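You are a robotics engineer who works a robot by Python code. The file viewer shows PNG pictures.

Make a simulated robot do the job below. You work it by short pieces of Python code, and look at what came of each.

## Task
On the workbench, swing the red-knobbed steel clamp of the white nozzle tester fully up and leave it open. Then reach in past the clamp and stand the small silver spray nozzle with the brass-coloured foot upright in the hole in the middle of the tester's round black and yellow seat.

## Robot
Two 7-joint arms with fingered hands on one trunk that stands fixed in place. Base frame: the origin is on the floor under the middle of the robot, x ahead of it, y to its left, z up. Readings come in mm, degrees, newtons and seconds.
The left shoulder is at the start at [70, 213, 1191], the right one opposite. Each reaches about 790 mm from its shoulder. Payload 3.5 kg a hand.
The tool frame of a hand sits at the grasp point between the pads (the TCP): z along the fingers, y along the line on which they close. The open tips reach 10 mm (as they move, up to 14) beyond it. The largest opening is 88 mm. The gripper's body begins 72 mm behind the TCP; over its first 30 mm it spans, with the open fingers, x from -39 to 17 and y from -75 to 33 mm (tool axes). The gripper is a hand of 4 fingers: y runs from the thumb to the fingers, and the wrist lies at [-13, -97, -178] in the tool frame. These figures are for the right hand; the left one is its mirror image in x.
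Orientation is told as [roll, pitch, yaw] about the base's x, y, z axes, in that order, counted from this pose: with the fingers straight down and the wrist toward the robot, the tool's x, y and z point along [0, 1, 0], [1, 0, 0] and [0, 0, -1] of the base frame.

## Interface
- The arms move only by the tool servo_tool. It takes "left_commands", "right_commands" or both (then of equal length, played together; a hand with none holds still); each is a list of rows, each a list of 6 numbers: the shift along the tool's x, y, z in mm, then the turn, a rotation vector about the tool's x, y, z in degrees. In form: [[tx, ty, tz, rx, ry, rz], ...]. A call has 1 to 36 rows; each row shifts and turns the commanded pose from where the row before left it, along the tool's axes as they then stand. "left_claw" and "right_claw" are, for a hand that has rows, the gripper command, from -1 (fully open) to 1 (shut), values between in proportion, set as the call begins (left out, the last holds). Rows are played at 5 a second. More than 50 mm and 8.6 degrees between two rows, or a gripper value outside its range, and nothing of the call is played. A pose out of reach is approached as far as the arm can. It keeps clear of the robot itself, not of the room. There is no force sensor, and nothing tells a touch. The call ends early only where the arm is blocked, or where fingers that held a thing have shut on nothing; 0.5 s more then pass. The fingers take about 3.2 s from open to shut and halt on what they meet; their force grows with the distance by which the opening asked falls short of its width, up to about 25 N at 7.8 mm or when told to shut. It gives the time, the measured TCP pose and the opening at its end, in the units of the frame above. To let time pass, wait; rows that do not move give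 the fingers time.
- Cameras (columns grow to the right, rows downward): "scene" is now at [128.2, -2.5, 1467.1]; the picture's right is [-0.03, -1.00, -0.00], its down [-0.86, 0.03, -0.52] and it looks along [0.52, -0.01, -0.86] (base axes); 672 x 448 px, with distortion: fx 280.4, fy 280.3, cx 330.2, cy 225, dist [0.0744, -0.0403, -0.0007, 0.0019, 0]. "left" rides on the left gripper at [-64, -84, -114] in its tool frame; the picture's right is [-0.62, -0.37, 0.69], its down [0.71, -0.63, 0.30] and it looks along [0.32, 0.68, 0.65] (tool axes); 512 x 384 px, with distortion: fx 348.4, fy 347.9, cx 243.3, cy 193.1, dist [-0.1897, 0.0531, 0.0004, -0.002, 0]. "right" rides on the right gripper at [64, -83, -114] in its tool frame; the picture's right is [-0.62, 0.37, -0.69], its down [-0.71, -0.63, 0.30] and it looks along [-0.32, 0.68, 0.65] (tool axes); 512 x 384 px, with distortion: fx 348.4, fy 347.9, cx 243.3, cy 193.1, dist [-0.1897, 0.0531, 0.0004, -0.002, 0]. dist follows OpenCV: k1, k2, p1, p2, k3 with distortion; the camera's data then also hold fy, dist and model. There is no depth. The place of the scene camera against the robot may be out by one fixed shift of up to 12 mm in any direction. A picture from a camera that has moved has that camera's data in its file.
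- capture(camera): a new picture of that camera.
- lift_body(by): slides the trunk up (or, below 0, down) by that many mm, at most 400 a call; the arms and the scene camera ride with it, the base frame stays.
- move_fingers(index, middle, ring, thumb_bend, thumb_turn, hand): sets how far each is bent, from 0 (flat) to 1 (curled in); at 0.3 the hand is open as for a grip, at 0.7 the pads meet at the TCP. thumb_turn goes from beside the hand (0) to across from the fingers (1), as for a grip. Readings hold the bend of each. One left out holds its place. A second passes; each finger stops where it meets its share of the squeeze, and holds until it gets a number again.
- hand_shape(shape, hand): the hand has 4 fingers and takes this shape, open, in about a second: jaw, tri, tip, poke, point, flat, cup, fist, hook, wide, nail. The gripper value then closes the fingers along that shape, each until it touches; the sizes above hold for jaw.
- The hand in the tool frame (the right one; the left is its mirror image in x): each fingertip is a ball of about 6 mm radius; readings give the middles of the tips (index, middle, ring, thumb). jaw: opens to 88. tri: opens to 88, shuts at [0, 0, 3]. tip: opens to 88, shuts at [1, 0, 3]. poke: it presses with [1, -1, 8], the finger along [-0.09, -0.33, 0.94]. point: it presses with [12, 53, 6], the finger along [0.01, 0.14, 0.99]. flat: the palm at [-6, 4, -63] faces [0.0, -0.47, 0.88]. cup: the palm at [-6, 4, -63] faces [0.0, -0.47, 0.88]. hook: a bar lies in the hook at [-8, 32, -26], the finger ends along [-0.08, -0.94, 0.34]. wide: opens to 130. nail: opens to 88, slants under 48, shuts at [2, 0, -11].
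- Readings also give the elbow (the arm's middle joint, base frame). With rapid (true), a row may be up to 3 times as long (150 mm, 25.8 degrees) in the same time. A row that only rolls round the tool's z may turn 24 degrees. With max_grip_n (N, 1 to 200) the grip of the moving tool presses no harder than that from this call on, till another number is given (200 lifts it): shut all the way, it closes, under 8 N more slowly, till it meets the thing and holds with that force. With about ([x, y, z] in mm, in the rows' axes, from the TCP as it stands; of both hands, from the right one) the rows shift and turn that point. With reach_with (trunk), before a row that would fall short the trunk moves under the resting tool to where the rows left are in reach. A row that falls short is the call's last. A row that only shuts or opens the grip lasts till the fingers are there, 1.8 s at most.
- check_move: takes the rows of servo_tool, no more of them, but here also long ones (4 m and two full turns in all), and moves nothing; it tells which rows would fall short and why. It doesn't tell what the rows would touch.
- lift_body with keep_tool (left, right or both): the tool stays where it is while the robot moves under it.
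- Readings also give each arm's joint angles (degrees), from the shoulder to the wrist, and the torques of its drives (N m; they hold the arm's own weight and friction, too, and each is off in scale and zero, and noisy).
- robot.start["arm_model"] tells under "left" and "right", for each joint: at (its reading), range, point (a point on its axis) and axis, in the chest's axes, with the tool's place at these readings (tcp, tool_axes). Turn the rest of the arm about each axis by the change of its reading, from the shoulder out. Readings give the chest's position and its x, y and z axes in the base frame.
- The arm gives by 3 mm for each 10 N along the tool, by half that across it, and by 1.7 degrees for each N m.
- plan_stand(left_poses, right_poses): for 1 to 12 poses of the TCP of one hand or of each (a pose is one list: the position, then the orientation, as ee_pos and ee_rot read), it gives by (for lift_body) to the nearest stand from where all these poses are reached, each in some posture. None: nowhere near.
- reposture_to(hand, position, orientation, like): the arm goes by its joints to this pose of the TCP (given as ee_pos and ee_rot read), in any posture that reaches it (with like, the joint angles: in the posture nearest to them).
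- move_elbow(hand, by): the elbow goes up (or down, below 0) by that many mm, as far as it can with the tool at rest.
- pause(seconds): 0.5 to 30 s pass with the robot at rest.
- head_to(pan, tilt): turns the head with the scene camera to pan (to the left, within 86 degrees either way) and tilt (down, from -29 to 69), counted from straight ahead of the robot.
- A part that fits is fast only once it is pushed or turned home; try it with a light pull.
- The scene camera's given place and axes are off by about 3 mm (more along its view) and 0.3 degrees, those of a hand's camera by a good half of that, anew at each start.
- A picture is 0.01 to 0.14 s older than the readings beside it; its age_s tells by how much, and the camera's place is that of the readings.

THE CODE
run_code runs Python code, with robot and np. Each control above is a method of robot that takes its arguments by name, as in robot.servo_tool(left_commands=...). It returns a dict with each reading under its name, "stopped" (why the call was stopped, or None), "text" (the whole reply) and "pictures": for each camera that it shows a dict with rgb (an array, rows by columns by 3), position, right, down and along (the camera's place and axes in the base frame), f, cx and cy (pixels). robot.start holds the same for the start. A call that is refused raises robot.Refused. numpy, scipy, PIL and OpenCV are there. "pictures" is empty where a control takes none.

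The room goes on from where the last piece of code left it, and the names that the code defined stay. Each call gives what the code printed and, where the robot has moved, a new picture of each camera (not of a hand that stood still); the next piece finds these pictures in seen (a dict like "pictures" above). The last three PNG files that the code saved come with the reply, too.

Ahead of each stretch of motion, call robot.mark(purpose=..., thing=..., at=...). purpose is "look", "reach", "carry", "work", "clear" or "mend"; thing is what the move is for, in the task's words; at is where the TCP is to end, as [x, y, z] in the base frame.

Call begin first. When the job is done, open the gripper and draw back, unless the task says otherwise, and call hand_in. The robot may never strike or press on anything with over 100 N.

Request:
begin()

```text
The code runs in /workdir/runs/start0.
t: 0.0
left_ee_pos: [536.5, 169.0, 1159.6]
left_ee_rot: [0.0, 0.1, 0.0]
left_gripper_width: 87.6
left_shape: jaw
left_bend: [0.3, 0.3, 0.3, 0.3, 0.97]
left_fingertips: [[-4.5, 48.8, 2.1], [9.3, 50.3, 3.0], [23.4, 50.2, -0.1], [-0.4, -50.5, 0.9]]
left_joint angles: [161.0, 14.5, 24.3, 106.2, 29.7, -18.8, -7.9]
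left_joint torques: [10.06, -1.19, 3.43, -4.99, -0.14, 0.47, 0.02]
left_elbow: [186.7, 274.7, 1452.8]
right_ee_pos: [493.4, -268.0, 1087.1]
right_ee_rot: [-0.1, 0.1, 0.0]
right_gripper_width: 87.4
right_shape: jaw
right_bend: [0.3, 0.3, 0.3, 0.3, 0.97]
right_fingertips: [[5.2, 50.1, 1.7], [-9.0, 49.7, 3.0], [-23.6, 49.7, -0.1], [0.9, -49.9, 0.7]]
right_joint angles: [164.7, 9.4, -8.2, 121.3, -0.8, -5.7, -12.3]
right_joint torques: [9.09, -2.56, 1.11, -3.86, -0.15, 0.47, -0.02]
right_elbow: [171.8, -266.7, 1462.4]
trunk travel left (down, up): [-755.0, 85.0]
chest position: [3.4, -0.4, 1192.0]
chest axes: [[1.0, -0.0002, -0.0027], [0.0002, 1.0, 0.0002], [0.0027, -0.0002, 1.0]]
head pan, tilt: [-1.7, 58.7]
at 0 s; pictures: scene, right, left
```

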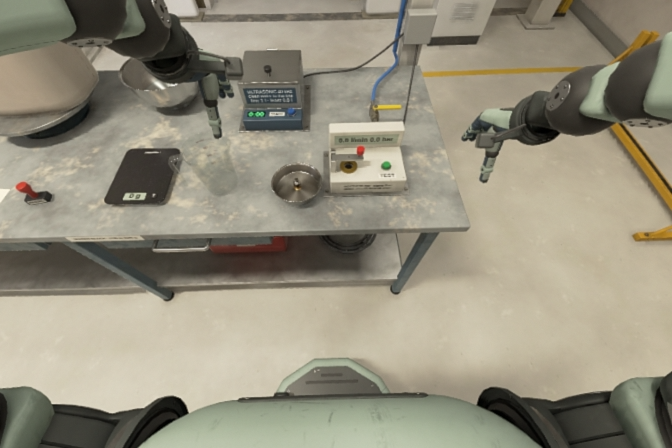

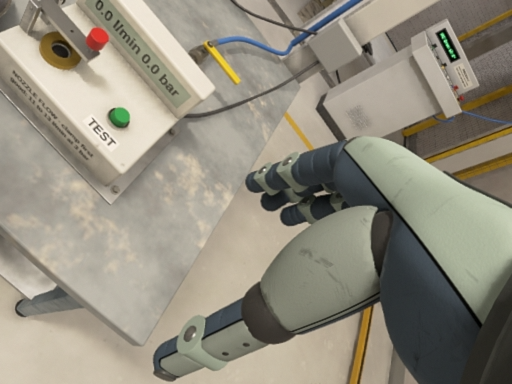

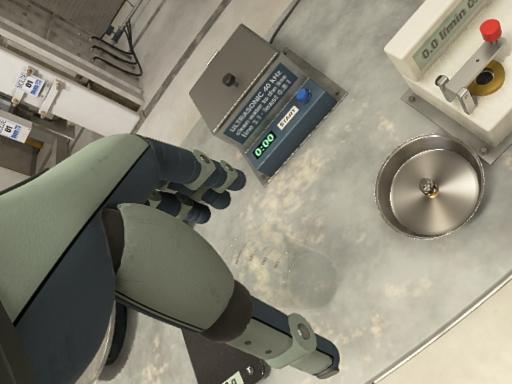

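```python
import numpy as np, cv2, json
from PIL import Image
st=robot.start
print(st.keys())
for k,p in st['pictures'].items():
    print(k,{a:(b if a!='rgb' else b.shape) for a,b in p.items()})
print(st['arm_model'])
def crop(p,box,s,name):
    im=Image.fromarray(np.asarray(p['rgb']).astype(np.uint8)).crop(box)
    im=im.resize((im.width*s,im.height*s),Image.BICUBIC); im.save(name)
P=st['pictures']
crop(P['scene'],(260,105,420,215),6,'a.png')
crop(P['left'],(362,0,512,250),4,'b.png')
crop(P['right'],(0,0,220,210),4,'c.png')
```

```text
dict_keys(['stopped', 'text', 't', 'left_ee_pos', 'left_ee_rot', 'left_gripper_width', 'left_shape', 'left_bend', 'left_fingertips', 'left_joint angles', 'left_joint torques', 'left_elbow', 'right_ee_pos', 'right_ee_rot', 'right_gripper_width', 'right_shape', 'right_bend', 'right_fingertips', 'right_joint angles', 'right_joint torques', 'right_elbow', 'trunk travel left (down, up)', 'chest position', 'chest axes', 'head pan, tilt', 'pictures', 'arm_model'])
scene {'position': array([ 128.2,   -2.5, 1467.1]), 'right': array([-2.930e-02, -9.996e-01, -1.000e-04]), 'down': array([-0.8555,  0.0251, -0.5172]), 'along': array([ 0.517 , -0.015 , -0.8558]), 'f': 280.4, 'cx': 330.2, 'cy': 225.0, 'fy': 280.3, 'dist': array([ 0.0744, -0.0403, -0.0007,  0.0019,  0.    ]), 'model': 'radial', 'age_s': 0.092, 'rgb': (448, 672, 3)}
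right {'position': array([ 409.6, -204.6, 1201.8]), 'right': array([ 0.3683, -0.6205,  0.6923]), 'down': array([-0.6309, -0.7138, -0.3041]), 'along': array([ 0.6829, -0.3248, -0.6543]), 'f': 348.4, 'cx': 243.3, 'cy': 193.1, 'fy': 347.9, 'dist': array([-0.1897,  0.0531,  0.0004, -0.002 ,  0.    ]), 'model': 'radial', 'age_s': 0.094, 'rgb': (384, 512, 3)}
left {'position': array([ 453.2,  104.6, 1275.7]), 'right': array([-0.3691, -0.619 , -0.6933]), 'down': array([-0.6294,  0.7154, -0.3037]), 'along': array([ 0.6839,  0.3242, -0.6535]), 'f': 348.4, 'cx': 243.3, 'cy': 193.1, 'fy': 347.9, 'dist': array([-0.1897,  0.0531,  0.0004, -0.002 ,  0.    ]), 'model': 'radial', 'age_s': 0.096, 'rgb': (384, 512, 3)}
{'left': {'at': [160.99, 14.5, 24.29, 106.23, 29.69, -18.84, -7.85], 'range': [[-66.0, 170.0], [-23.0, 147.0], [-147.0, 147.0], [2.0, 144.0], [-84.0, 84.0], [-115.0, 115.0], [-172.0, 172.0]], 'point': [[66.8, 145.7, 0.3], [66.8, 213.1, 0.3], [94.5, 235.3, 81.4], [185.0, 275.6, 264.9], [372.2, 179.0, 190.1], [432.0, 182.2, 149.7], [465.3, 182.2, 105.9]], 'axis': [[0.0, -1.0, 0.0002], [-0.9463, 0.0001, 0.3232], [-0.3129, -0.2506, -0.9161], [0.3156, 0.8823, -0.3492], [0.5508, 0.1293, 0.8246], [0.1086, -0.9906, 0.0828], [-0.6053, 0.0002, 0.796]], 'slides': [False, False, False, False, False, False, False], 'tcp': [529.7, 169.6, -27.7], 'tool_axes': [[0.0002, 1.0, -0.0001], [1.0, -0.0002, 0.0044], [0.0044, -0.0001, -1.0]]}, 'right': {'at': [164.67, 9.35, -8.15, 121.3, -0.8, -5.7, -12.25], 'range': [[-66.0, 170.0], [-23.0, 147.0], [-147.0, 147.0], [2.0, 144.0], [-84.0, 84.0], [-115.0, 115.0], [-172.0, 172.0]], 'point': [[66.8, -145.1, 0.4], [66.8, -212.6, 0.4], [89.7, -227.0, 84.7], [170.5, -264.6, 273.3], [341.1, -278.5, 129.7], [390.3, -280.1, 76.7], [423.6, -280.1, 32.9]], 'axis':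 [[0.0, -1.0, 0.0002], [0.9651, -0.0001, -0.2617], [0.2583, -0.1623, 0.9523], [0.1789, 0.9768, 0.118], [-0.7139, 0.2114, -0.6676], [-0.1694, -0.9772, -0.1283], [0.6052, -0.0004, -0.7961]], 'slides': [False, False, False, False, False, False, False], 'tcp': [487.9, -267.5, -100.8], 'tool_axes': [[0.0005, 1.0, -0.0002], [1.0, -0.0005, 0.0043], [0.0043, -0.0002, -1.0]]}}
at 0 s; pictures: a.png, b.png, c.png
```

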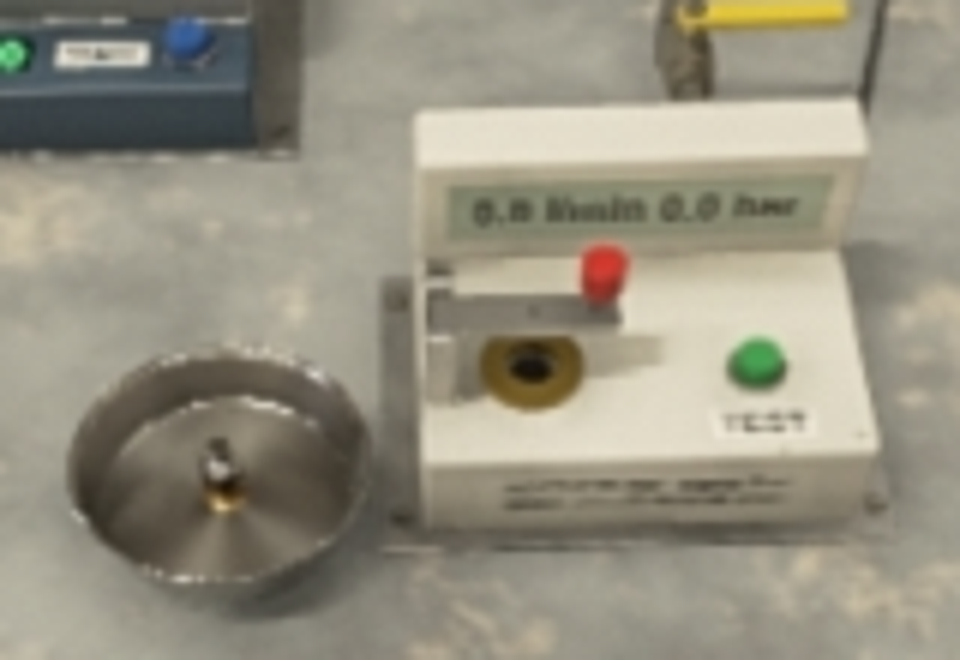

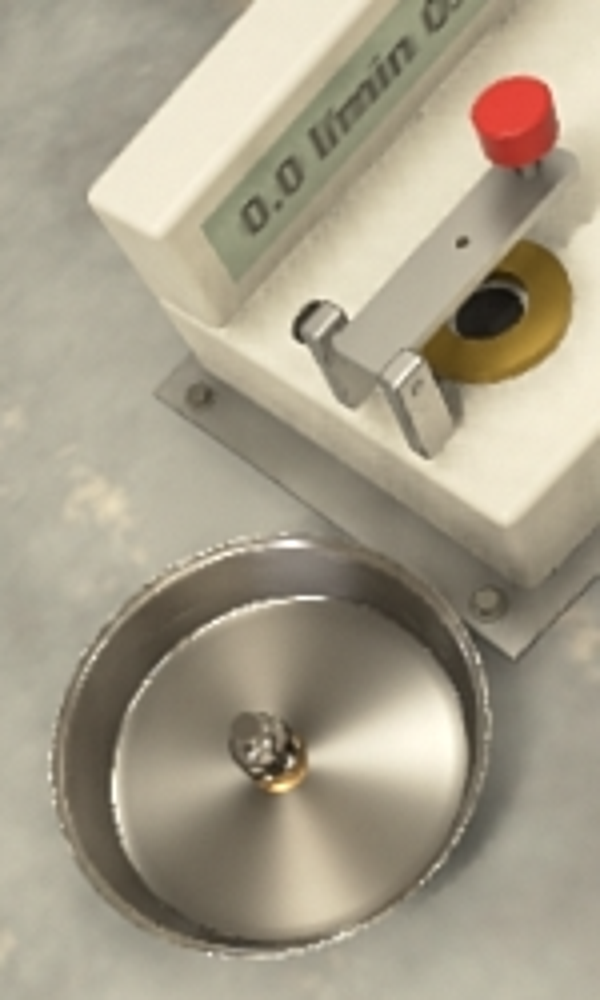

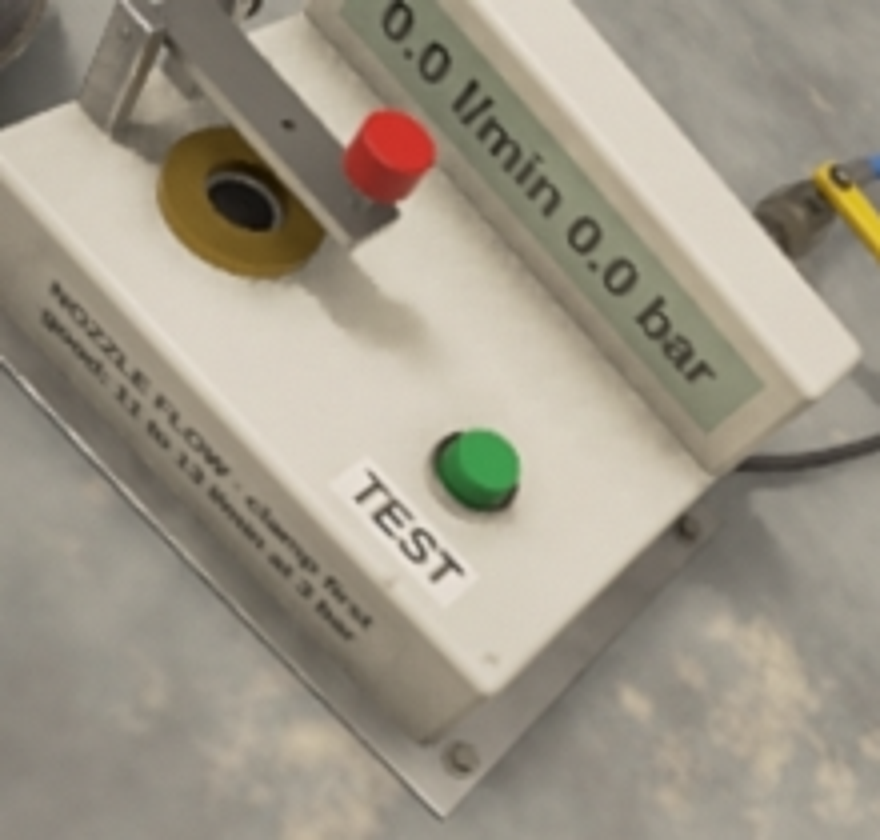

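```python
from scipy.spatial.transform import Rotation as Rot
from scipy.optimize import least_squares
def K(p): return np.array([[p['f'],0,p['cx']],[0,p['fy'],p['cy']],[0,0,1.]])
def RC(p): return np.array([p['right'],p['down'],p['along']],float)
def ray(p,uv):
    x=cv2.undistortPointsIter(np.array([[uv]],float),K(p),np.array(p['dist'],float),None,None,(3,100,1e-9))[0,0]
    d=RC(p).T@np.array([x[0],x[1],1]); return np.array(p['position'],float),d/np.linalg.norm(d)
def proj(p,X):
    X=np.atleast_2d(X).astype(float); c=(X-p['position'])@RC(p).T
    return cv2.projectPoints(c,np.zeros(3),np.zeros(3),K(p),np.array(p['dist'],float))[0][:,0]
def tri(obs):
    A=np.zeros((3,3));b=np.zeros(3)
    for p,uv in obs:
        o,d=ray(p,uv);M=np.eye(3)-np.outer(d,d);A+=M;b+=M@o
    X=np.linalg.solve(A,b)
    return X,[np.round(proj(p,X)[0]-uv,1) for p,uv in obs]
def onz(p,uv,z):
    o,d=ray(p,uv);return o+d*(z-o[2])/d[2]
def un(box,s,xy): return np.array([box[0]+(xy[0]+.5)/s-.5,box[1]+(xy[1]+.5)/s-.5])
S=lambda *xy:(P['scene'],un((260,105),6,xy))
L=lambda *xy:(P['left'],un((362,0),4,xy))
R=lambda *xy:(P['right'],un((0,0),4,xy))
np.set_printoptions(precision=2,suppress=True,linewidth=150)
pts={'knobtop':[S(605,261),L(512,105),R(396,143)],
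'armhole':[S(533,311),L(461,242),R(288,124)],
'seat':[S(531,362),L(491,309),R(246,197)],
'green':[S(758,356),R(486,460)],
'nozzletop':[S(217,447),L(252,735)],
'nozzlefoot':[S(226,500),L(282,770)],
'screwFL':[S(402,517),L(488,601)],
'screwBL':[S(397,297),L(200,395)],
'screwFR':[S(876,503),R(460,757)],
'topFL':[S(424,465),L(508,527)],
'topFR':[S(878,452),R(487,696)],
'dispFL':[S(417,166),L(90,202)],
'dispFR':[S(868,153),R(815,398)],
'pin':[L(417,388),R(128,30)],
'postbot':[L(430,457),R(80,103)],
'plateFR':[S(897,540),R(445,817)],
'plateFL':[S(385,552),L(516,659)],
}
for k,v in pts.items():
    X,r=tri(v);print(k,X,r, tri(v[1:])[0] if len(v)==3 else '')
crop(P['left'],(422,10,512,125),9,'b.png')
crop(P['right'],(10,0,120,80),9,'c.png')
crop(P['left'],(405,165,455,210),18,'a.png')
```

```text
knobtop [704.9  -98.97 912.85] [array([-1.1,  0.6]), array([ 1.2, -1.4]), array([1.9, 0.1])] [705.17 -97.38 911.34]
armhole [706.15 -68.4  882.72] [array([-0.9,  0.3]), array([ 1. , -1.1]), array([1.1, 0.3])] [706.58 -67.01 881.59]
seat [704.21 -68.89 848.77] [array([-1. ,  0.7]), array([ 0.5, -2.3]), array([0.6, 0.2])] [704.76 -67.36 846.32]
green [ 689.67 -177.97  866.89] [array([0. , 0.1]), array([ 0.1, -0.2])] 
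nozzletop [670.79  85.32 831.19] [array([-0.9,  0.5]), array([ 0.7, -2.2])] 
nozzlefoot [674.89  85.64 785.35] [array([-0.8,  0.4]), array([ 0.6, -1.9])] 
screwFL [666.39  -5.4  779.06] [array([-0.5,  0.4]), array([ 0.2, -1.4])] 
screwBL [816.77  -5.87 782.66] [array([-0.5,  0.6]), array([-0.1, -1.6])] 
screwFR [ 646.27 -239.88  808.95] [array([-0.1, -0.2]), array([-0.1,  0.6])] 
topFL [656.26 -16.43 831.74] [array([-0.5,  0.5]), array([ 0.2, -1.7])] 
topFR [ 638.96 -228.95  855.77] [array([-0.1, -0.1]), array([-0.1,  0.3])] 
dispFL [852.43 -23.1  855.11] [array([ 1. , -2.8]), array([2.4, 5.1])] 
dispFR [ 764.43 -229.43  919.05] [array([-0.1,  0.4]), array([ 0.8, -0.5])] 
pin [685.93 -21.83 879.28] [array([-0.3, -0.4]), array([-0.5,  0.2])] 
postbot [686.62 -16.71 841.23] [array([0.1, 0.1]), array([ 0.1, -0.1])] 
plateFR [ 634.86 -251.33  794.29] [array([-0.3, -0.4]), array([-0.2,  1. ])] 
plateFL [645.1    4.08 777.73] [array([-0.6,  0.4]), array([ 0.3, -1.7])]
at 0 s; pictures: b.png, c.png, a.png
```

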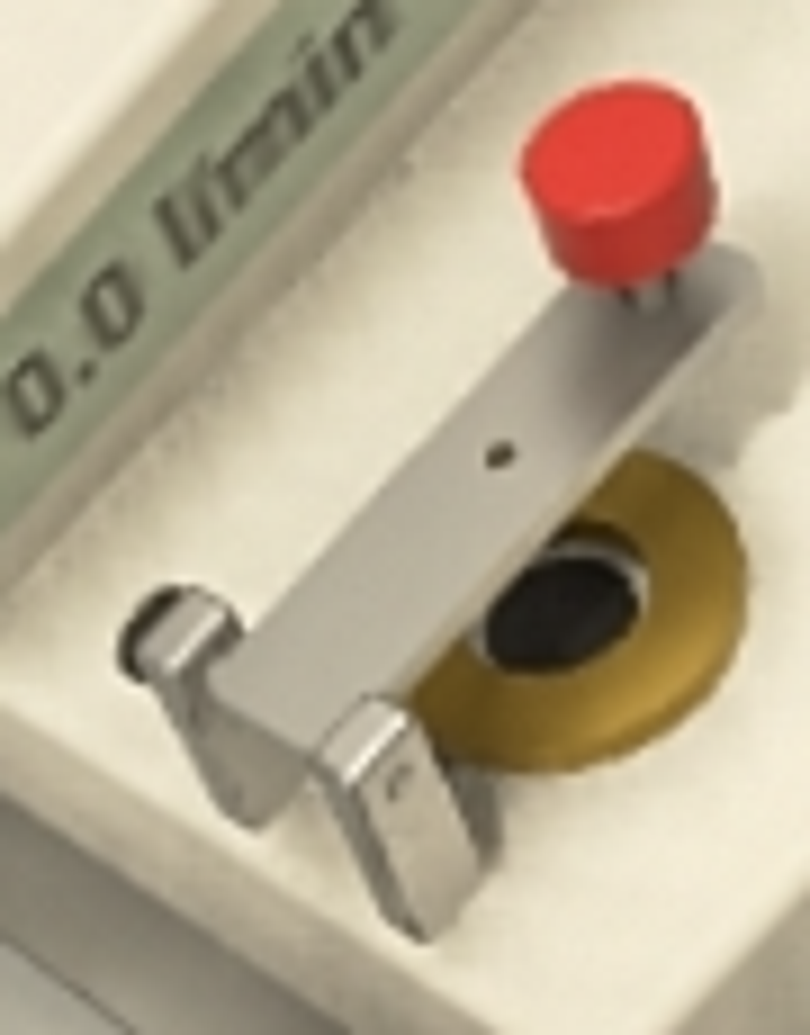

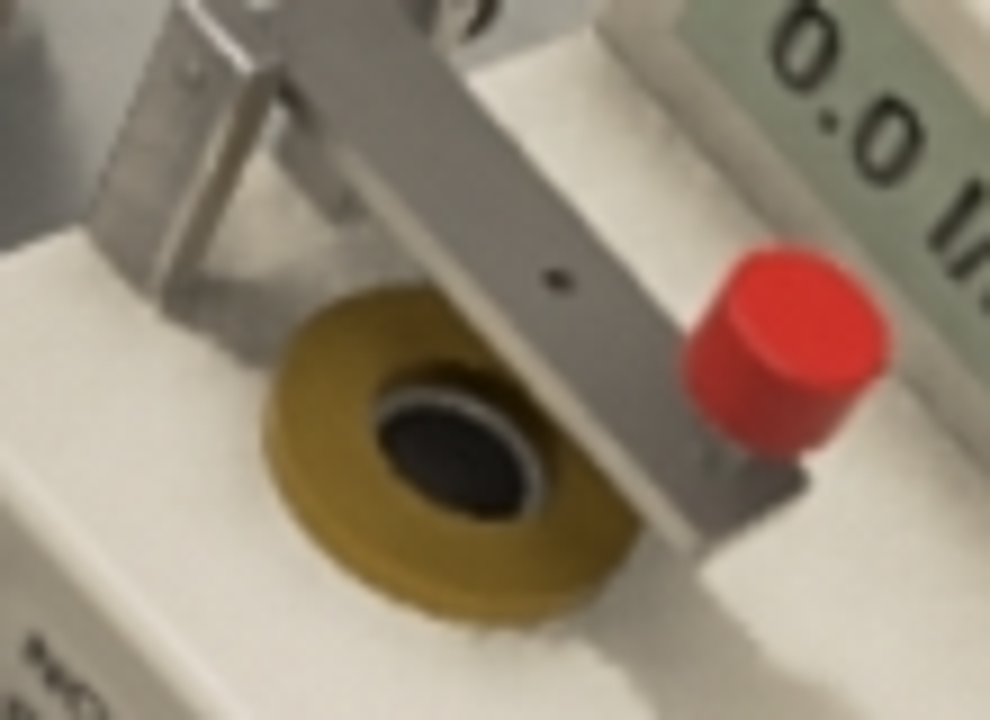

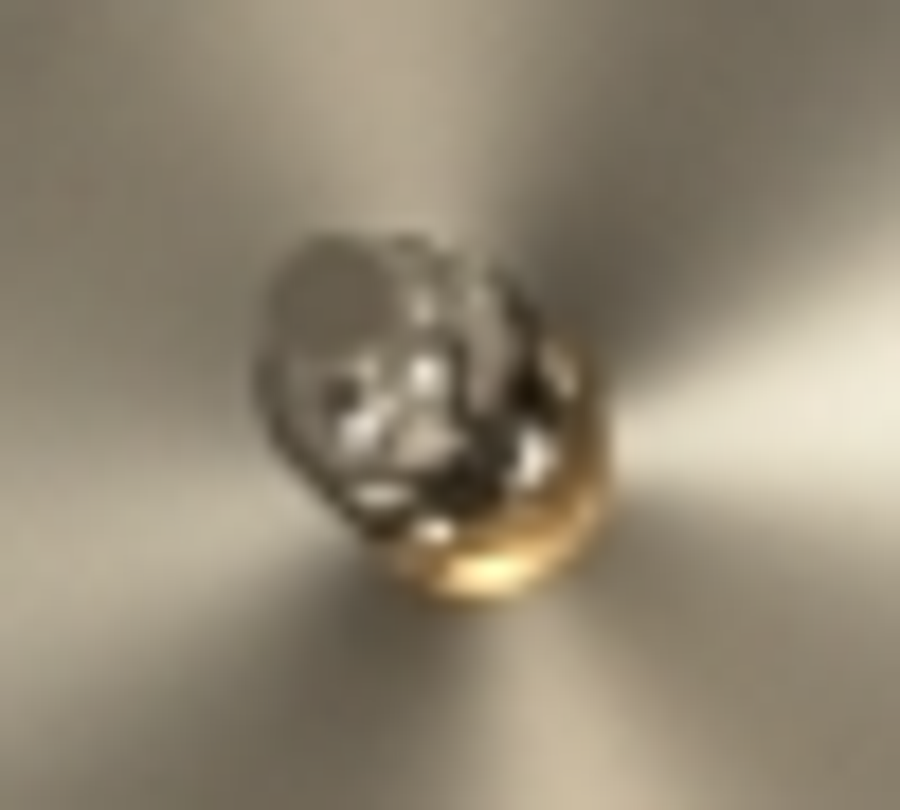

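```python
L9=lambda *xy:(P['left'],un((422,10),9,xy))
R9=lambda *xy:(P['right'],un((10,0),9,xy))
L18=lambda *xy:(P['left'],un((405,165),18,xy))
pts={'knobtop':[S(605,261),L9(612,150),R9(808,318)],
'armhole':[S(533,311),L9(500,455),R9(557,279)],
'seatblack':[S(531,368),L9(563,613),R9(457,462)],
'green':[S(758,356),R(486,460)],
'nozzletop':[S(217,446),L18(332,295)],
'screwFL':[S(402,517),L(488,601)],
'screwBL':[S(397,297),L(200,395)],
'screwFR':[S(876,503),R(460,757)],
'topFL':[S(424,465),L(508,527)],
'topFR':[S(878,452),R(487,696)],
'dispBL':[S(415,110),L(90,202)],
'dispBR':[S(859,98),R(861,355)],
'dispFR':[S(868,153),R(815,398)],
'pin':[L9(400,782),R9(192,72)],
'postbot':[L9(427,940),R9(84,228)],
'plateFR':[S(897,540),R(445,817)],
'plateFL':[S(385,552),L(516,659)],
'armFR':[S(622,327),R9(703,547)],
}
def adj(p,v):
    q=dict(p); Rm=Rot.from_rotvec(np.radians(v[3:6])).as_matrix()
    q['position']=p['position']+v[:3]
    for k in('right','down','along'): q[k]=Rm@p[k]
    return q
names=list(pts); cams=['scene','left','right']
def cn(p): return [k for k in cams if P[k] is p][0]
def res(x):
    C={k:adj(P[k],x[6*i:6*i+6]) for i,k in enumerate(cams)}
    X=dict(zip(names,x[18:].reshape(-1,3)));r=[]
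    for k in names:
        for p,uv in pts[k]: r+=list((proj(C[cn(p)],X[k])[0]-uv)/0.4)
    r+=list(x[:3]/7)+list(x[3:6]/.25)
    for i in(1,2): r+=list(x[6*i:6*i+3]/1.5)+list(x[6*i+3:6*i+6]/.15)
    for a,b in[('screwFL','screwFR'),('screwFL','screwBL'),('topFL','topFR'),('dispBL','dispBR'),('dispFR','dispBR'),('plateFL','plateFR'),('postbot','topFL')]:
        r.append((X[a][2]-X[b][2])/.5)
    return np.array(r)
x0=np.r_[np.zeros(18),np.concatenate([tri(pts[k])[0] for k in names])]
s=least_squares(res,x0,loss='soft_l1');print(s.cost);print(s.x[:18].reshape(3,6))
X0=dict(zip(names,s.x[18:].reshape(-1,3)))
for k in names:print(k,X0[k])
C0={k:adj(P[k],s.x[6*i:6*i+6]) for i,k in enumerate(cams)}
cal0=s.x[:18].reshape(3,6)
def circ(c,r,n=60,ax=(0,0,1)):
    ax=np.array(ax,float);ax/=np.linalg.norm(ax)
    u=np.cross(ax,[0.3,1,0.1]);u/=np.linalg.norm(u);v=np.cross(ax,u)
    t=np.linspace(0,2*np.pi,n)[:,None];return np.array(c)+r*(np.cos(t)*u+np.sin(t)*v)
def fitc(p,uvs,z):
    Q=np.array([onz(p,u,z) for u in uvs])[:,:2]
    s=least_squares(lambda x:np.linalg.norm(Q-x[:2],axis=1)-x[2],np.r_[Q.mean(0),10]);return s.x,s.fun.std()
for z in(790,795,800,805,820,825,830,835):
    print(z,'rim',fitc(C0['left'],[L(*u)[1] for u in[(52,780),(285,534),(490,720),(250,957),(130,590),(420,885)]],z),fitc(C0['scene'],[S(*u)[1] for u in[(69,470),(225,346),(373,455),(220,584)]],z))
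    print(z,'floor',fitc(C0['left'],[L(*u)[1] for u in[(113,790),(300,597),(468,750),(180,645),(170,905)]],z),fitc(C0['scene'],[S(*u)[1] for u in[(120,445),(230,398),(310,425),(170,408)]],z))
```

```text
6.725723077121289
[[ 3.02  3.04 -2.83  0.03  0.15  0.08]
 [-0.35  0.07  0.45 -0.01 -0.02  0.  ]
 [ 0.21 -0.2  -0.32 -0.03 -0.01 -0.04]]
knobtop [706.05 -97.76 910.94]
armhole [706.69 -67.39 881.17]
seatblack [706.57 -68.06 841.46]
green [ 702.9  -177.36  850.66]
nozzletop [676.81  86.88 824.45]
screwFL [662.51  -2.5  784.96]
screwBL [813.06  -3.38 784.97]
screwFR [ 661.67 -242.35  785.  ]
topFL [650.79 -12.5  840.41]
topFR [ 649.63 -230.28  840.36]
dispBL [817.54 -13.53 903.06]
dispBR [ 818.46 -231.59  903.05]
dispFR [ 782.33 -231.07  903.03]
pin [686.09 -22.29 878.37]
postbot [686.86 -16.44 840.55]
plateFR [ 645.28 -252.96  777.78]
plateFL [643.83   6.12 777.81]
armFR [ 694.32 -107.54  881.53]
790 rim (array([688.54,  86.  ,  80.82]), np.float64(0.8924999171064831)) (array([696.86,  89.17,  78.17]), np.float64(0.2781241208773189))
790 floor (array([673.62,  86.9 ,  63.74]), np.float64(0.07583525884727342)) (array([678.08,  89.1 ,  60.84]), np.float64(0.2650069144959038))
795 rim (array([686.12,  86.19,  79.99]), np.float64(0.8833207111771536)) (array([692.66,  88.51,  77.59]), np.float64(0.27606171140627594))
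795 floor (array([671.35,  87.08,  63.08]), np.float64(0.07505530644130673)) (array([674.03,  88.45,  60.39]), np.float64(0.2630417747279847))
800 rim (array([683.7 ,  86.38,  79.16]), np.float64(0.8741415052478286)) (array([688.47,  87.85,  77.01]), np.float64(0.2739993019352354))
800 floor (array([669.08,  87.26,  62.42]), np.float64(0.07427535403536246)) (array([669.97,  87.79,  59.94]), np.float64(0.26107663496008093))
805 rim (array([681.27,  86.57,  78.33]), np.float64(0.8649622993184831)) (array([684.28,  87.2 ,  76.43]), np.float64(0.27193689246419067))
805 floor (array([666.81,  87.45,  61.77]), np.float64(0.07349540162939731)) (array([665.92,  87.13,  59.49]), np.float64(0.2591114951922418))
820 rim (array([674.  ,  87.15,  75.84]), np.float64(0.8374246815304919)) (array([671.69,  85.23,  74.69]), np.float64(0.2657496640511306))
820 floor (array([659.99,  87.99,  59.8 ]), np.float64(0.07115554441151088)) (array([653.75,  85.16,  58.14]), np.float64(0.2532160758885172))
825 rim (array([671.58,  87.34,  75.01]), np.float64(0.8282454756011733)) (array([667.5 ,  84.57,  74.11]), np.float64(0.2636872545800648))
825 floor (array([657.72,  88.18,  59.15]), np.float64(0.07037559200556229)) (array([649.7 ,  84.51,  57.68]), np.float64(0.25125093612067795))
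830 rim (array([669.15,  87.53,  74.17]), np.float64(0.8190662696718071)) (array([663.3 ,  83.91,  73.53]), np.float64(0.2616248451090538))
830 floor (array([655.45,  88.36,  58.49]), np.float64(0.06959563959961117)) (array([645.64,  83.85,  57.23]), np.float64(0.24928579635281237))
835 rim (array([666.73,  87.72,  73.34]), np.float64(0.8098870637425031)) (array([659.11,  83.25,  72.95]), np.float64(0.2595624356380403))
835 floor (array([653.18,  88.54,  57.84]), np.float64(0.06881568719366803)) (array([641.59,  83.19,  56.78]), np.float64(0.2473206565848663))
at 0 s; pictures: none, as the robot has not moved
```

```python
R0=np.array([[0,1,0],[1,0,0],[0,0,-1.]]).T
def Rof(rpy): return Rot.from_euler('xyz',rpy,degrees=True).as_matrix()@R0
def rpyof(Rm): return Rot.from_matrix(Rm@R0.T).as_euler('xyz',degrees=True)
H=np.array([706.3,-22.4,878.3]); KN=np.array([706.3,-97.7,903.])
def knob(a,p=None): return H+Rot.from_euler('x',-a,degrees=True).apply((KN if p is None else p)-H)
poses=[list(knob(0))+[55,0,0],list(knob(50))+[20,0,0],list(knob(105))+[-20,0,0],[678,87,808,0,0,0],[678,87,1000,0,0,0],[706.5,-67.6,868,0,0,0]]
poses=[[float(v) for v in p] for p in poses]
print(np.array(poses))
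print(robot.plan_stand(right_poses=poses)['text'])
for p in poses: print(robot.plan_stand(right_poses=[p])['text'])
AM=st['arm_model']
def fk(q,hand='right',chest=np.array([3.4,-.4,1192.])):
    m=AM[hand];T=np.eye(4);pts=[]
    for i in range(7):
        a=np.array(m['axis'][i]);p=np.array(m['point'][i])
        pts.append(T[:3,:3]@p+T[:3,3]+chest)
        Rm=Rot.from_rotvec(a/np.linalg.norm(a)*np.radians(q[i]-m['at'][i])).as_matrix()
        A=np.eye(4);A[:3,:3]=Rm;A[:3,3]=p-Rm@p;T=T@A
    return T[:3,:3]@m['tcp']+T[:3,3]+chest,T[:3,:3]@np.array(m['tool_axes']).T,np.array(pts)
def ik(pos,Rm,q0,dz=0,hand='right'):
    rg=np.array(AM[hand]['range']);ch=np.array([3.4,-.4,1192.+dz])
    def f(q):
        p,Rr,_=fk(q,hand,ch);return np.r_[p-pos,Rot.from_matrix(Rr@Rm.T).as_rotvec()*300,(q-q0)*.01]
    s=least_squares(f,np.clip(q0,rg[:,0]+.1,rg[:,1]-.1),bounds=(rg[:,0],rg[:,1]));return s.x,np.linalg.norm(s.fun[:6]),fk(s.x,hand,ch)[2]
for dz in(0,-100,-150,-200):
    q=np.array(AM['right']['at'])
    for p in poses:
        q,e,pp=ik(np.array(p[:3]),Rof(p[3:]),q,dz);print(dz,q.round(0),round(e,1),pp[3].round(0),pp[5].round(0))
```

```text
[[ 706.3   -97.7   903.     55.      0.      0.  ]
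 [ 706.3   -51.88  951.86   20.      0.      0.  ]
 [ 706.3    20.95  944.64  -20.      0.      0.  ]
 [ 678.     87.    808.      0.      0.      0.  ]
 [ 678.     87.   1000.      0.      0.      0.  ]
 [ 706.5   -67.6   868.      0.      0.      0.  ]]
by: None
by: -200.0
by: 0.0
by: None
by: None
by: None
by: -100.0
0 [ 80.  18.  45.  34. -23. -26.   0.] 0.0 [ 349. -284. 1121.] [ 609. -251.  995.]
0 [106.   2.  27.  53.   9. -15.  -2.] 0.0 [ 361. -208. 1249.] [ 609. -125. 1115.]
0 [  77.  -23.  137.   12.    1.   64. -145.] 18.7 [ 332.  -79. 1152.] [ 591.   58. 1116.]
0 [  62.  -23.  138.   13.    2.   44. -132.] 27.0 [ 314.  -80. 1089.] [556.  58. 991.]
0 [  81.  -22.  147.   19.   21.   65. -123.] 0.0 [ 338.  -86. 1174.] [ 581.   74. 1178.]
0 [  63.   -1.  143.   34.   25.   53. -125.] 0.0 [ 344. -191. 1080.] [ 610.  -80. 1046.]
-100 [100.  21.  31.  52. -25. -20.  11.] 0.0 [ 351. -304. 1116.] [ 609. -251.  995.]
-100 [119.  -2.  16.  56.   0. -24.  12.] 0.0 [ 340. -194. 1214.] [ 609. -125. 1115.]
-100 [108. -23.  39.  30.  59. -16. -35.] 49.3 [ 328.  -81. 1155.] [ 569.   28. 1109.]
-100 [ 90. -23.  53.  23.  48.  -2. -31.] 26.0 [ 333.  -76. 1075.] [559.  54. 984.]
-100 [118. -23.  37.  36.  45. -31. -12.] 29.1 [ 315.  -82. 1197.] [ 560.   48. 1170.]
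-100 [106.  -7.  32.  44.  34. -18. -18.] 0.0 [ 357. -164. 1150.] [ 610.  -80. 1046.]
-150 [107.  22.  30.  56. -23. -22.  14.] 0.0 [ 345. -308. 1101.] [ 609. -251.  995.]
-150 [124.  -3.  15.  54.  -1. -31.  14.] 0.0 [ 330. -192. 1183.] [ 609. -125. 1115.]
-150 [115. -23.  34.  33.  57. -24. -32.] 53.4 [ 320.  -83. 1134.] [ 567.   24. 1106.]
-150 [ 98. -23.  48.  28.  50. -10. -25.] 23.1 [ 334.  -78. 1060.] [563.  55. 983.]
-150 [124. -23.  31.  37.  39. -39.  -7.] 35.3 [ 304.  -84. 1172.] [ 557.   41. 1168.]
-150 [113.  -8.  26.  47.  30. -24. -13.] 0.0 [ 347. -160. 1133.] [ 610.  -80. 1046.]
-200 [113.  22.  30.  58. -20. -25.  16.] 0.0 [ 337. -310. 1079.] [ 609. -251.  995.]
-200 [127.  -3.  14.  49.  -2. -38.  16.] 0.0 [ 323. -189. 1146.] [ 609. -125. 1115.]
-200 [121. -23.  29.  35.  53. -32. -29.] 59.6 [ 310.  -85. 1110.] [ 563.   18. 1102.]
-200 [105. -23.  45.  31.  50. -17. -20.] 23.0 [ 330.  -79. 1042.] [563.  54. 982.]
-200 [129. -23.  24.  36.  29. -48.   0.] 43.0 [ 294.  -87. 1141.] [ 555.   33. 1165.]
-200 [119. -10.  19.  47.  24. -33.  -6.] 0.0 [ 335. -152. 1110.] [ 610.  -80. 1046.]
at 0 s; pictures: scene
```

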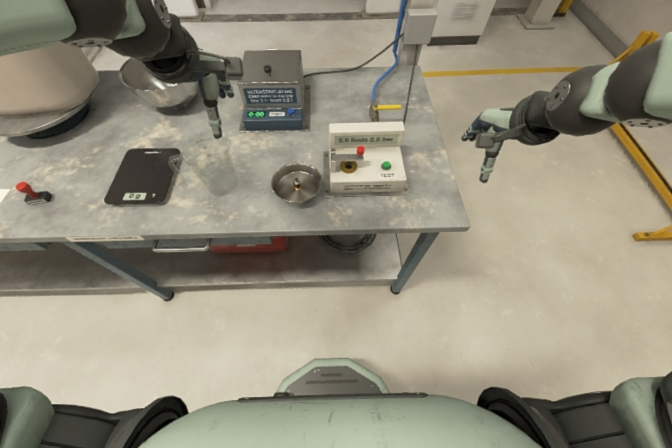

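```python
def overlay(p,box,s,curves,name,cam=None):
    cam=cam or p
    im=Image.fromarray(np.asarray(p['rgb']).astype(np.uint8)).crop(box)
    im=np.array(im.resize((im.width*s,im.height*s),Image.BICUBIC))
    cols=[(0,255,255),(255,0,255),(0,255,0),(0,80,255),(255,255,0),(255,0,0)]
    for i,c in enumerate(curves):
        uv=(proj(cam,c)-box[:2]+.5)*s-.5
        for u in uv: cv2.circle(im,(int(round(u[0])),int(round(u[1]))),1 if len(uv)>5 else 3,cols[i%6],-1)
    Image.fromarray(im).save(name);return im
print('black',fitc(C0['left'],[L9(*u)[1] for u in[(487,630),(530,575),(590,555),(637,590),(600,648),(535,672)]],841.5),fitc(C0['right'],[R9(*u)[1] for u in[(383,430),(420,404),(490,430),(529,485),(490,520),(420,490)]],841.5))
for z in(845,846,847,848,849):
  print(z,'inner',fitc(C0['left'],[L9(*u)[1] for u in[(470,630),(575,519),(630,540),(648,590),(600,648),(535,672)]],z),fitc(C0['right'],[R9(*u)[1] for u in[(374,415),(390,375),(430,362),(535,505),(490,520),(420,490)]],z))
print('knob',fitc(C0['left'],[L9(*u)[1] for u in[(522,170),(640,80),(703,130),(590,222),(560,105)]],911),fitc(C0['right'],[R9(*u)[1] for u in[(727,290),(785,246),(890,335),(830,392),(860,275)]],911))
NZ=np.array([678.,87,0])
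cur=[circ(NZ+[0,0,z],r,30) for z,r in[(782,10),(788,10),(810,9),(822,5.5)]]
overlay(P['left'],(412,170,448,206),24,cur,'a.png',C0['left'])
overlay(P['scene'],(282,170,312,200),28,cur,'b.png',C0['scene'])
for hand,ps in[('left',[[678,87,808,0,0,-15],[678,87,1000,0,0,-15],[706.5,-67.6,950,0,0,-25],[706.5,-67.6,868,0,0,-25],[706.5,-67.6,868,0,0,0]]),('right',[list(knob(0))+[60,0,0],list(knob(50))+[35,0,0],list(knob(105))+[10,0,0],list(knob(115))+[10,0,0],[678,87,808,0,0,30],[678,87,900,0,0,30],[706.5,-67.6,868,0,0,10]])]:
  for dz in(-100,-150,-200):
    q=np.array(AM[hand]['at'])
    for p in ps:
        q,e,pp=ik(np.array(p[:3]),Rof(p[3:]),q,dz,hand);print(hand,dz,np.round(p),q.round(0),round(e,1),pp[3].round(0),pp[5].round(0))
  for p in ps: print(robot.plan_stand(**{hand+'_poses':[[float(v) for v in p]]})['text'])
```

```text
black (array([706.5 , -67.86,   9.83]), np.float64(0.8062619387072745)) (array([706.78, -67.95,   9.48]), np.float64(0.8598809822072383))
845 inner (array([707.52, -68.55,  12.72]), np.float64(0.31860568401771605)) (array([707.92, -67.16,  12.88]), np.float64(0.24443554551750757))
846 inner (array([706.93, -68.15,  12.69]), np.float64(0.31786672221848256)) (array([707.08, -67.54,  12.84]), np.float64(0.24374985270130087))
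847 inner (array([706.34, -67.75,  12.66]), np.float64(0.31712776041921203)) (array([706.25, -67.93,  12.81]), np.float64(0.24306415988508837))
848 inner (array([705.75, -67.34,  12.63]), np.float64(0.3163887986199291)) (array([705.41, -68.32,  12.77]), np.float64(0.24237846706886884))
849 inner (array([705.16, -66.94,  12.61]), np.float64(0.3156498368206517)) (array([704.57, -68.7 ,  12.73]), np.float64(0.24169277425264346))
knob (array([706.16, -97.65,  11.03]), np.float64(0.13983318887543741)) (array([706.61, -97.93,  11.08]), np.float64(0.387987169594202))
left -100 [678  87 808   0   0 -15] [107.  -1.  21.  61.  11. -10. -20.] 0.0 [ 359.  199. 1156.] [588. 124. 986.]
left -100 [ 678   87 1000    0    0  -15] [129.   0.  23.  62.  16. -30. -19.] 0.0 [ 316.  202. 1257.] [ 588.  124. 1178.]
left -100 [706. -68. 950.   0.   0. -25.] [ 99. -22.   5.  11.   0. -50.  -3.] 6.9 [ 344.  100. 1109.] [ 617.  -12. 1126.]
left -100 [706. -68. 868.   0.   0. -25.] [ 91. -22.   2.  11.  -0. -42.  -3.] 7.7 [ 343.  100. 1069.] [ 616.  -12. 1045.]
left -100 [706. -68. 868.   0.   0.   0.] [ 87. -23. -36.   2. -23. -47.  58.] 21.7 [ 347.  113. 1057.] [ 600.  -31. 1046.]
left -150 [678  87 808   0   0 -15] [114.   0.  22.  64.  13. -14. -20.] 0.0 [ 350.  203. 1140.] [588. 124. 986.]
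left -150 [ 678   87 1000    0    0  -15] [132.  -1.  23.  57.  17. -37. -19.] 0.0 [ 307.  196. 1220.] [ 588.  124. 1178.]
left -150 [706. -68. 950.   0.   0. -25.] [104. -22.   7.  11.  -0. -54.  -3.] 11.1 [ 342.  101. 1084.] [ 612.  -10. 1125.]
left -150 [706. -68. 868.   0.   0. -25.] [ 96. -22.   4.  11.  -0. -47.  -3.] 6.1 [ 344.  100. 1044.] [ 617.  -13. 1045.]
left -150 [706. -68. 868.   0.   0.   0.] [ 93. -23. -31.   2. -25. -51.  57.] 19.5 [ 349.  111. 1032.] [ 599.  -34. 1045.]
left -200 [678  87 808   0   0 -15] [120.   1.  23.  66.  14. -18. -19.] 0.0 [ 338.  204. 1119.] [588. 124. 986.]
left -200 [ 678   87 1000    0    0  -15] [133.  -3.  21.  49.  17. -47. -19.] 0.0 [ 302.  188. 1176.] [ 588.  124. 1178.]
left -200 [706. -68. 950.   0.   0. -25.] [109. -21.   9.  11.  -0. -58.  -3.] 18.6 [ 338.  103. 1057.] [ 604.   -7. 1121.]
left -200 [706. -68. 868.   0.   0. -25.] [101. -22.   6.  11.  -0. -52.  -3.] 8.0 [ 343.  100. 1018.] [ 615.  -12. 1044.]
left -200 [706. -68. 868.   0.   0.   0.] [ 98. -23. -26.   2. -24. -57.  53.] 19.7 [ 348.  109. 1004.] [ 597.  -35. 1043.]
by: -200.0
by: 0.0
by: None
by: None
by: None
right -100 [706. -98. 903.  60.   0.   0.] [ 96.  22.  35.  50. -28. -22.  12.] 0.0 [ 350. -310. 1098.] [ 609. -258.  981.]
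right -100 [706. -52. 952.  35.   0.   0.] [116.   8.  24.  59.  -6. -20.  12.] 0.0 [ 346. -241. 1198.] [ 609. -164. 1090.]
right -100 [706.  21. 945.  10.   0.   0.] [113. -18.  12.  40.  10. -34.  15.] 0.0 [ 337. -118. 1178.] [ 609.  -22. 1118.]
right -100 [706.  32. 936.  10.   0.   0.] [111. -19.  11.  37.  10. -35.  15.] 0.0 [ 338. -111. 1167.] [ 609.  -12. 1109.]
right -100 [678  87 808   0   0  30] [ 89. -23.  14.  19.   9. -33. -19.] 2.0 [ 338.  -91. 1058.] [599.  26. 986.]
right -100 [678  87 900   0   0  30] [105. -21.  19.  31.  10. -36. -18.] 0.0 [ 340.  -97. 1135.] [ 600.   28. 1078.]
right -100 [706. -68. 868.   0.   0.  10.] [109.  -7.  18.  50.  14. -22. -12.] 0.0 [ 354. -168. 1164.] [ 613.  -97. 1046.]
right -150 [706. -98. 903.  60.   0.   0.] [104.  23.  33.  54. -26. -22.  14.] 0.0 [ 345. -316. 1085.] [ 609. -258.  981.]
right -150 [706. -52. 952.  35.   0.   0.] [121.   7.  22.  58.  -7. -25.  15.] 0.0 [ 336. -238. 1172.] [ 609. -164. 1090.]
right -150 [706.  21. 945.  10.   0.   0.] [117. -18.   9.  37.   6. -41.  18.] 0.0 [ 331. -117. 1145.] [ 609.  -22. 1118.]
right -150 [706.  32. 936.  10.   0.   0.] [115. -19.   9.  34.   7. -41.  18.] 0.0 [ 333. -110. 1134.] [ 609.  -12. 1109.]
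right -150 [678  87 808   0   0  30] [ 99. -23.   8.  29.  -0. -33.  -8.] 0.0 [ 341.  -94. 1058.] [600.  28. 986.]
right -150 [678  87 900   0   0  30] [110. -22.  11.  31.  -1. -41.  -6.] 0.0 [ 335.  -97. 1110.] [ 600.   28. 1078.]
right -150 [706. -68. 868.   0.   0.  10.] [116. -10.   8.  52.   4. -27.  -1.] 0.0 [ 342. -157. 1146.] [ 613.  -97. 1046.]
right -200 [706. -98. 903.  60.   0.   0.] [110.  24.  33.  57. -23. -25.  17.] 0.0 [ 338. -318. 1066.] [ 609. -258.  981.]
right -200 [706. -52. 952.  35.   0.   0.] [125.   6.  22.  54.  -7. -32.  18.] 0.0 [ 327. -234. 1139.] [ 609. -164. 1090.]
right -200 [706.  21. 945.  10.   0.   0.] [118. -18.   7.  28.   3. -50.  20.] 0.0 [ 331. -117. 1097.] [ 609.  -22. 1118.]
right -200 [706.  32. 936.  10.   0.   0.] [115. -20.   6.  25.   4. -51.  21.] 0.0 [ 332. -111. 1086.] [ 609.  -12. 1109.]
right -200 [678  87 808   0   0  30] [106. -23.   6.  32.  -5. -37.  -2.] 0.0 [ 338.  -95. 1041.] [600.  28. 986.]
right -200 [678  87 900   0   0  30] [111. -22.   9.  23.  -5. -50.  -2.] 0.0 [ 333.  -97. 1065.] [ 600.   28. 1078.]
right -200 [706. -68. 868.   0.   0.  10.] [121. -11.   5.  50.  -0. -33.   3.] 0.0 [ 333. -154. 1117.] [ 613.  -97. 1046.]
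by: -200.0
by: -100.0
by: None
by: None
by: None
by: None
by: -100.0
at 0 s; pictures: scene, a.png, b.png
```

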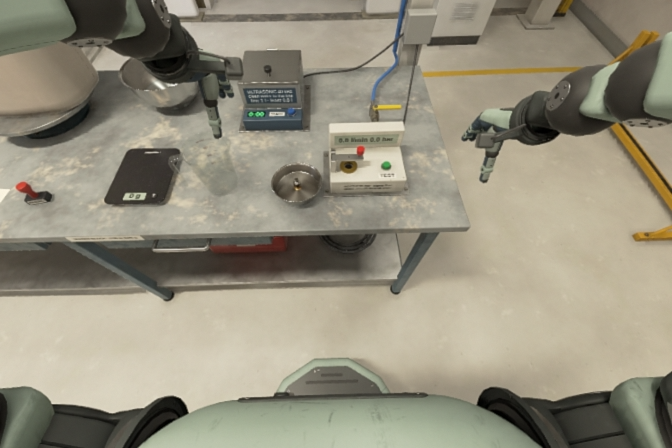

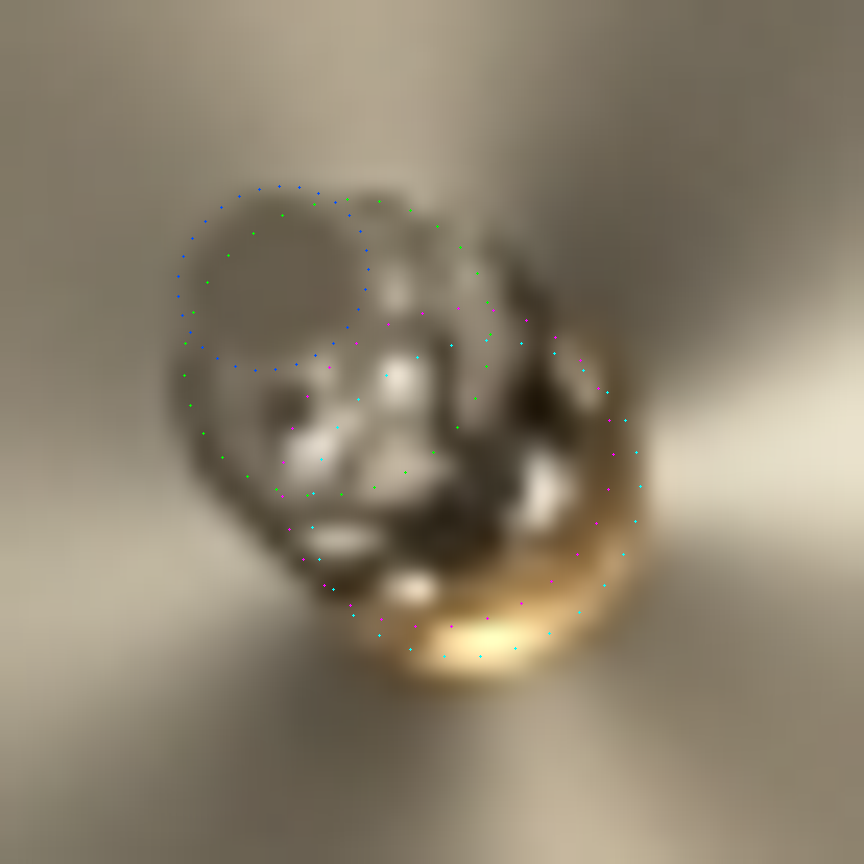

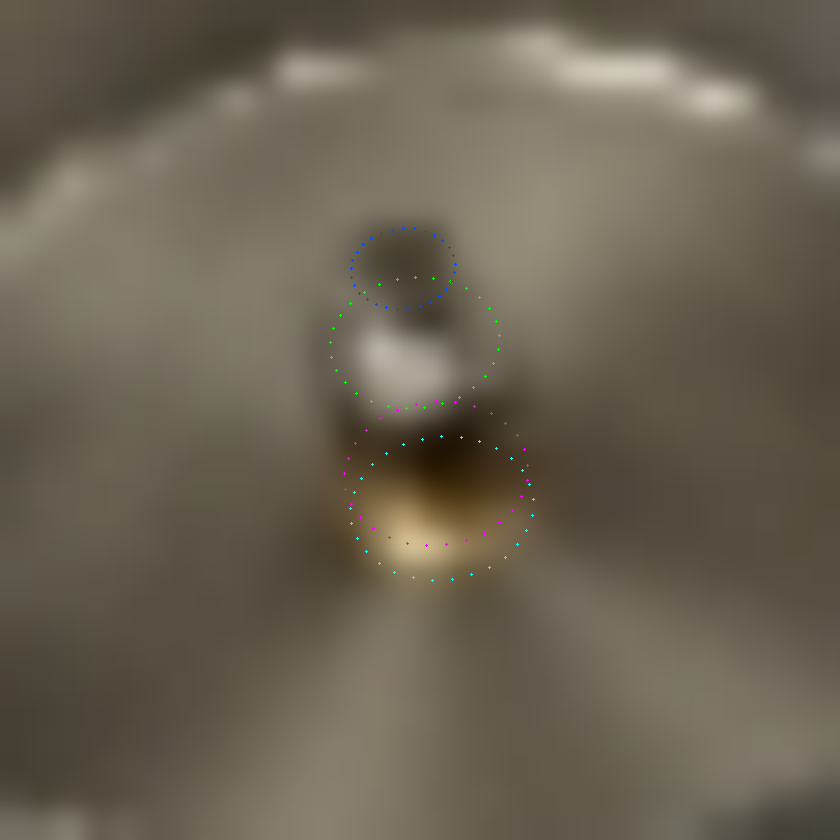

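```python
F=lambda p:[float(v) for v in p]
for pit in(-5,-8,-12,-16):
    for yaw in(25,35,45):
        print('R',pit,yaw,[robot.plan_stand(right_poses=[[678,87,z,0,pit,yaw]])['text'] for z in(803,880)])
    for yaw in(-15,-25,-35):
        print('L',pit,yaw,[robot.plan_stand(left_poses=[[706.4,-67.8,z,0,pit,yaw]])['text'] for z in(863,900)])
for a in(90,105,115):
    for r in(0,10,20,30):
        print(a,r,[robot.plan_stand(right_poses=[F(list(knob(a))+list(rpyof(Rot.from_euler('x',r,degrees=True).as_matrix()@Rof([0,pt,0]))))])['text'] for pt in(0,-8)])
def rows_of(path,start):
    p,Rm=start;rows=[]
    for q,Rq in path:
        rows.append(F(np.r_[Rm.T@(q-p),np.degrees(Rot.from_matrix(Rm.T@Rq).as_rotvec())]));p,Rm=q,Rq
    return rows
def pose(r,h='right'): return np.array(r[h+'_ee_pos'],float),Rof(r[h+'_ee_rot'])
path=[(knob(a),Rof([60-a*.5,0,0])) for a in range(0,121,10)]
print(robot.check_move(right_commands=rows_of(path,pose(st)))['text'])
```

```text
R -5 25 ['by: None', 'by: None']
R -5 35 ['by: None', 'by: None']
R -5 45 ['by: None', 'by: None']
L -5 -15 ['by: None', 'by: None']
L -5 -25 ['by: None', 'by: None']
L -5 -35 ['by: None', 'by: None']
R -8 25 ['by: -200.0', 'by: -100.0']
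R -8 35 ['by: -200.0', 'by: None']
R -8 45 ['by: None', 'by: None']
L -8 -15 ['by: None', 'by: None']
L -8 -25 ['by: None', 'by: None']
L -8 -35 ['by: None', 'by: None']
R -12 25 ['by: -200.0', 'by: -100.0']
R -12 35 ['by: -200.0', 'by: -100.0']
R -12 45 ['by: -200.0', 'by: -200.0']
L -12 -15 ['by: None', 'by: None']
L -12 -25 ['by: None', 'by: None']
L -12 -35 ['by: None', 'by: None']
R -16 25 ['by: -200.0', 'by: -100.0']
R -16 35 ['by: -200.0', 'by: -100.0']
R -16 45 ['by: -200.0', 'by: -100.0']
L -16 -15 ['by: -200.0', 'by: -100.0']
L -16 -25 ['by: -200.0', 'by: -100.0']
L -16 -35 ['by: -200.0', 'by: -100.0']
90 0 ['by: None', 'by: 0.0']
90 10 ['by: None', 'by: -100.0']
90 20 ['by: -100.0', 'by: -100.0']
90 30 ['by: -100.0', 'by: -100.0']
105 0 ['by: None', 'by: -100.0']
105 10 ['by: None', 'by: -100.0']
105 20 ['by: None', 'by: -100.0']
105 30 ['by: -100.0', 'by: -100.0']
115 0 ['by: None', 'by: None']
115 10 ['by: None', 'by: -100.0']
115 20 ['by: None', 'by: -100.0']
115 30 ['by: -100.0', 'by: -100.0']
right hand would fall short: row 13 (row 13: joint 2 at its end (1 is at the shoulder); short by 10.0 mm and 3.0 degrees; the last pose is in reach with the trunk moved by -50.0 mm; with reach_with the robot looks for a place from which the rows are in reach)
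right fingertips at the last pose, as now bent (base frame): [[755.0, 42.0, 932.0], [756.0, 28.0, 931.0], [756.0, 14.0, 933.0], [656.0, 37.0, 932.0]]
at 0 s; pictures: scene
```

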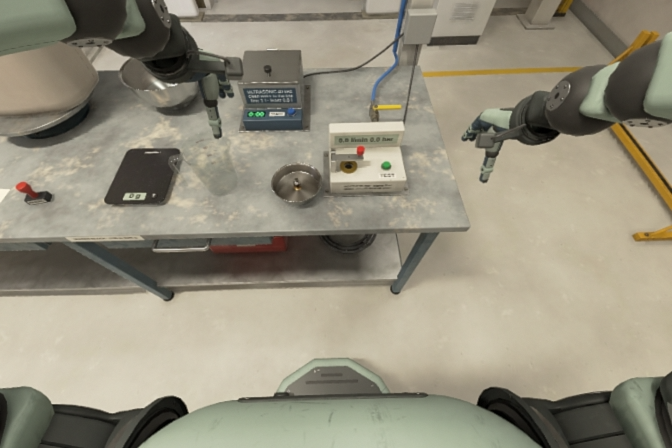

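```python
robot.mark(purpose='reach',thing='red knob of the steel clamp',at=F(KN))
r=robot.lift_body(by=-130)
r=robot.hand_shape(shape='tip',hand='right')
print(r['text'])
```

```text
t: 3.0
left_ee_pos: [535.8, 168.9, 1030.8]
left_ee_rot: [0.0, 0.1, 0.0]
left_gripper_width: 87.6
left_shape: jaw
left_bend: [0.3, 0.3, 0.3, 0.3, 0.97]
left_fingertips: [[-4.5, 48.8, 2.1], [9.3, 50.3, 3.0], [23.4, 50.2, -0.1], [-0.4, -50.5, 0.9]]
left_joint angles: [161.0, 14.6, 24.4, 106.2, 29.8, -19.0, -7.9]
left_joint torques: [10.14, -1.51, 3.38, -4.93, -0.16, 0.51, 0.04]
left_elbow: [190.8, 278.7, 1322.8]
right_ee_pos: [493.8, -267.6, 957.3]
right_ee_rot: [-0.1, 0.1, 0.0]
right_gripper_width: 85.9
right_shape: tip
right_bend: [0.31, 0.9, 0.92, 0.33, 0.97]
right_fingertips: [[0.3, 48.0, 2.1], [-7.7, -3.2, -34.6], [-21.8, -6.0, -41.7], [0.9, -49.9, 0.7]]
right_joint angles: [164.7, 9.4, -8.0, 121.2, -0.7, -5.9, -12.2]
right_joint torques: [8.93, -2.53, 1.24, -3.94, -0.18, 0.44, -0.04]
right_elbow: [172.0, -262.9, 1332.5]
trunk travel left (down, up): [-625.0, 215.0]
chest position: [2.6, 0.6, 1062.3]
chest axes: [[1.0, 0.0, -0.0027], [0.0, 1.0, 0.0002], [0.0027, -0.0002, 1.0]]
head pan, tilt: [-1.7, 58.7]
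at 3 s; pictures: scene, right, left
```

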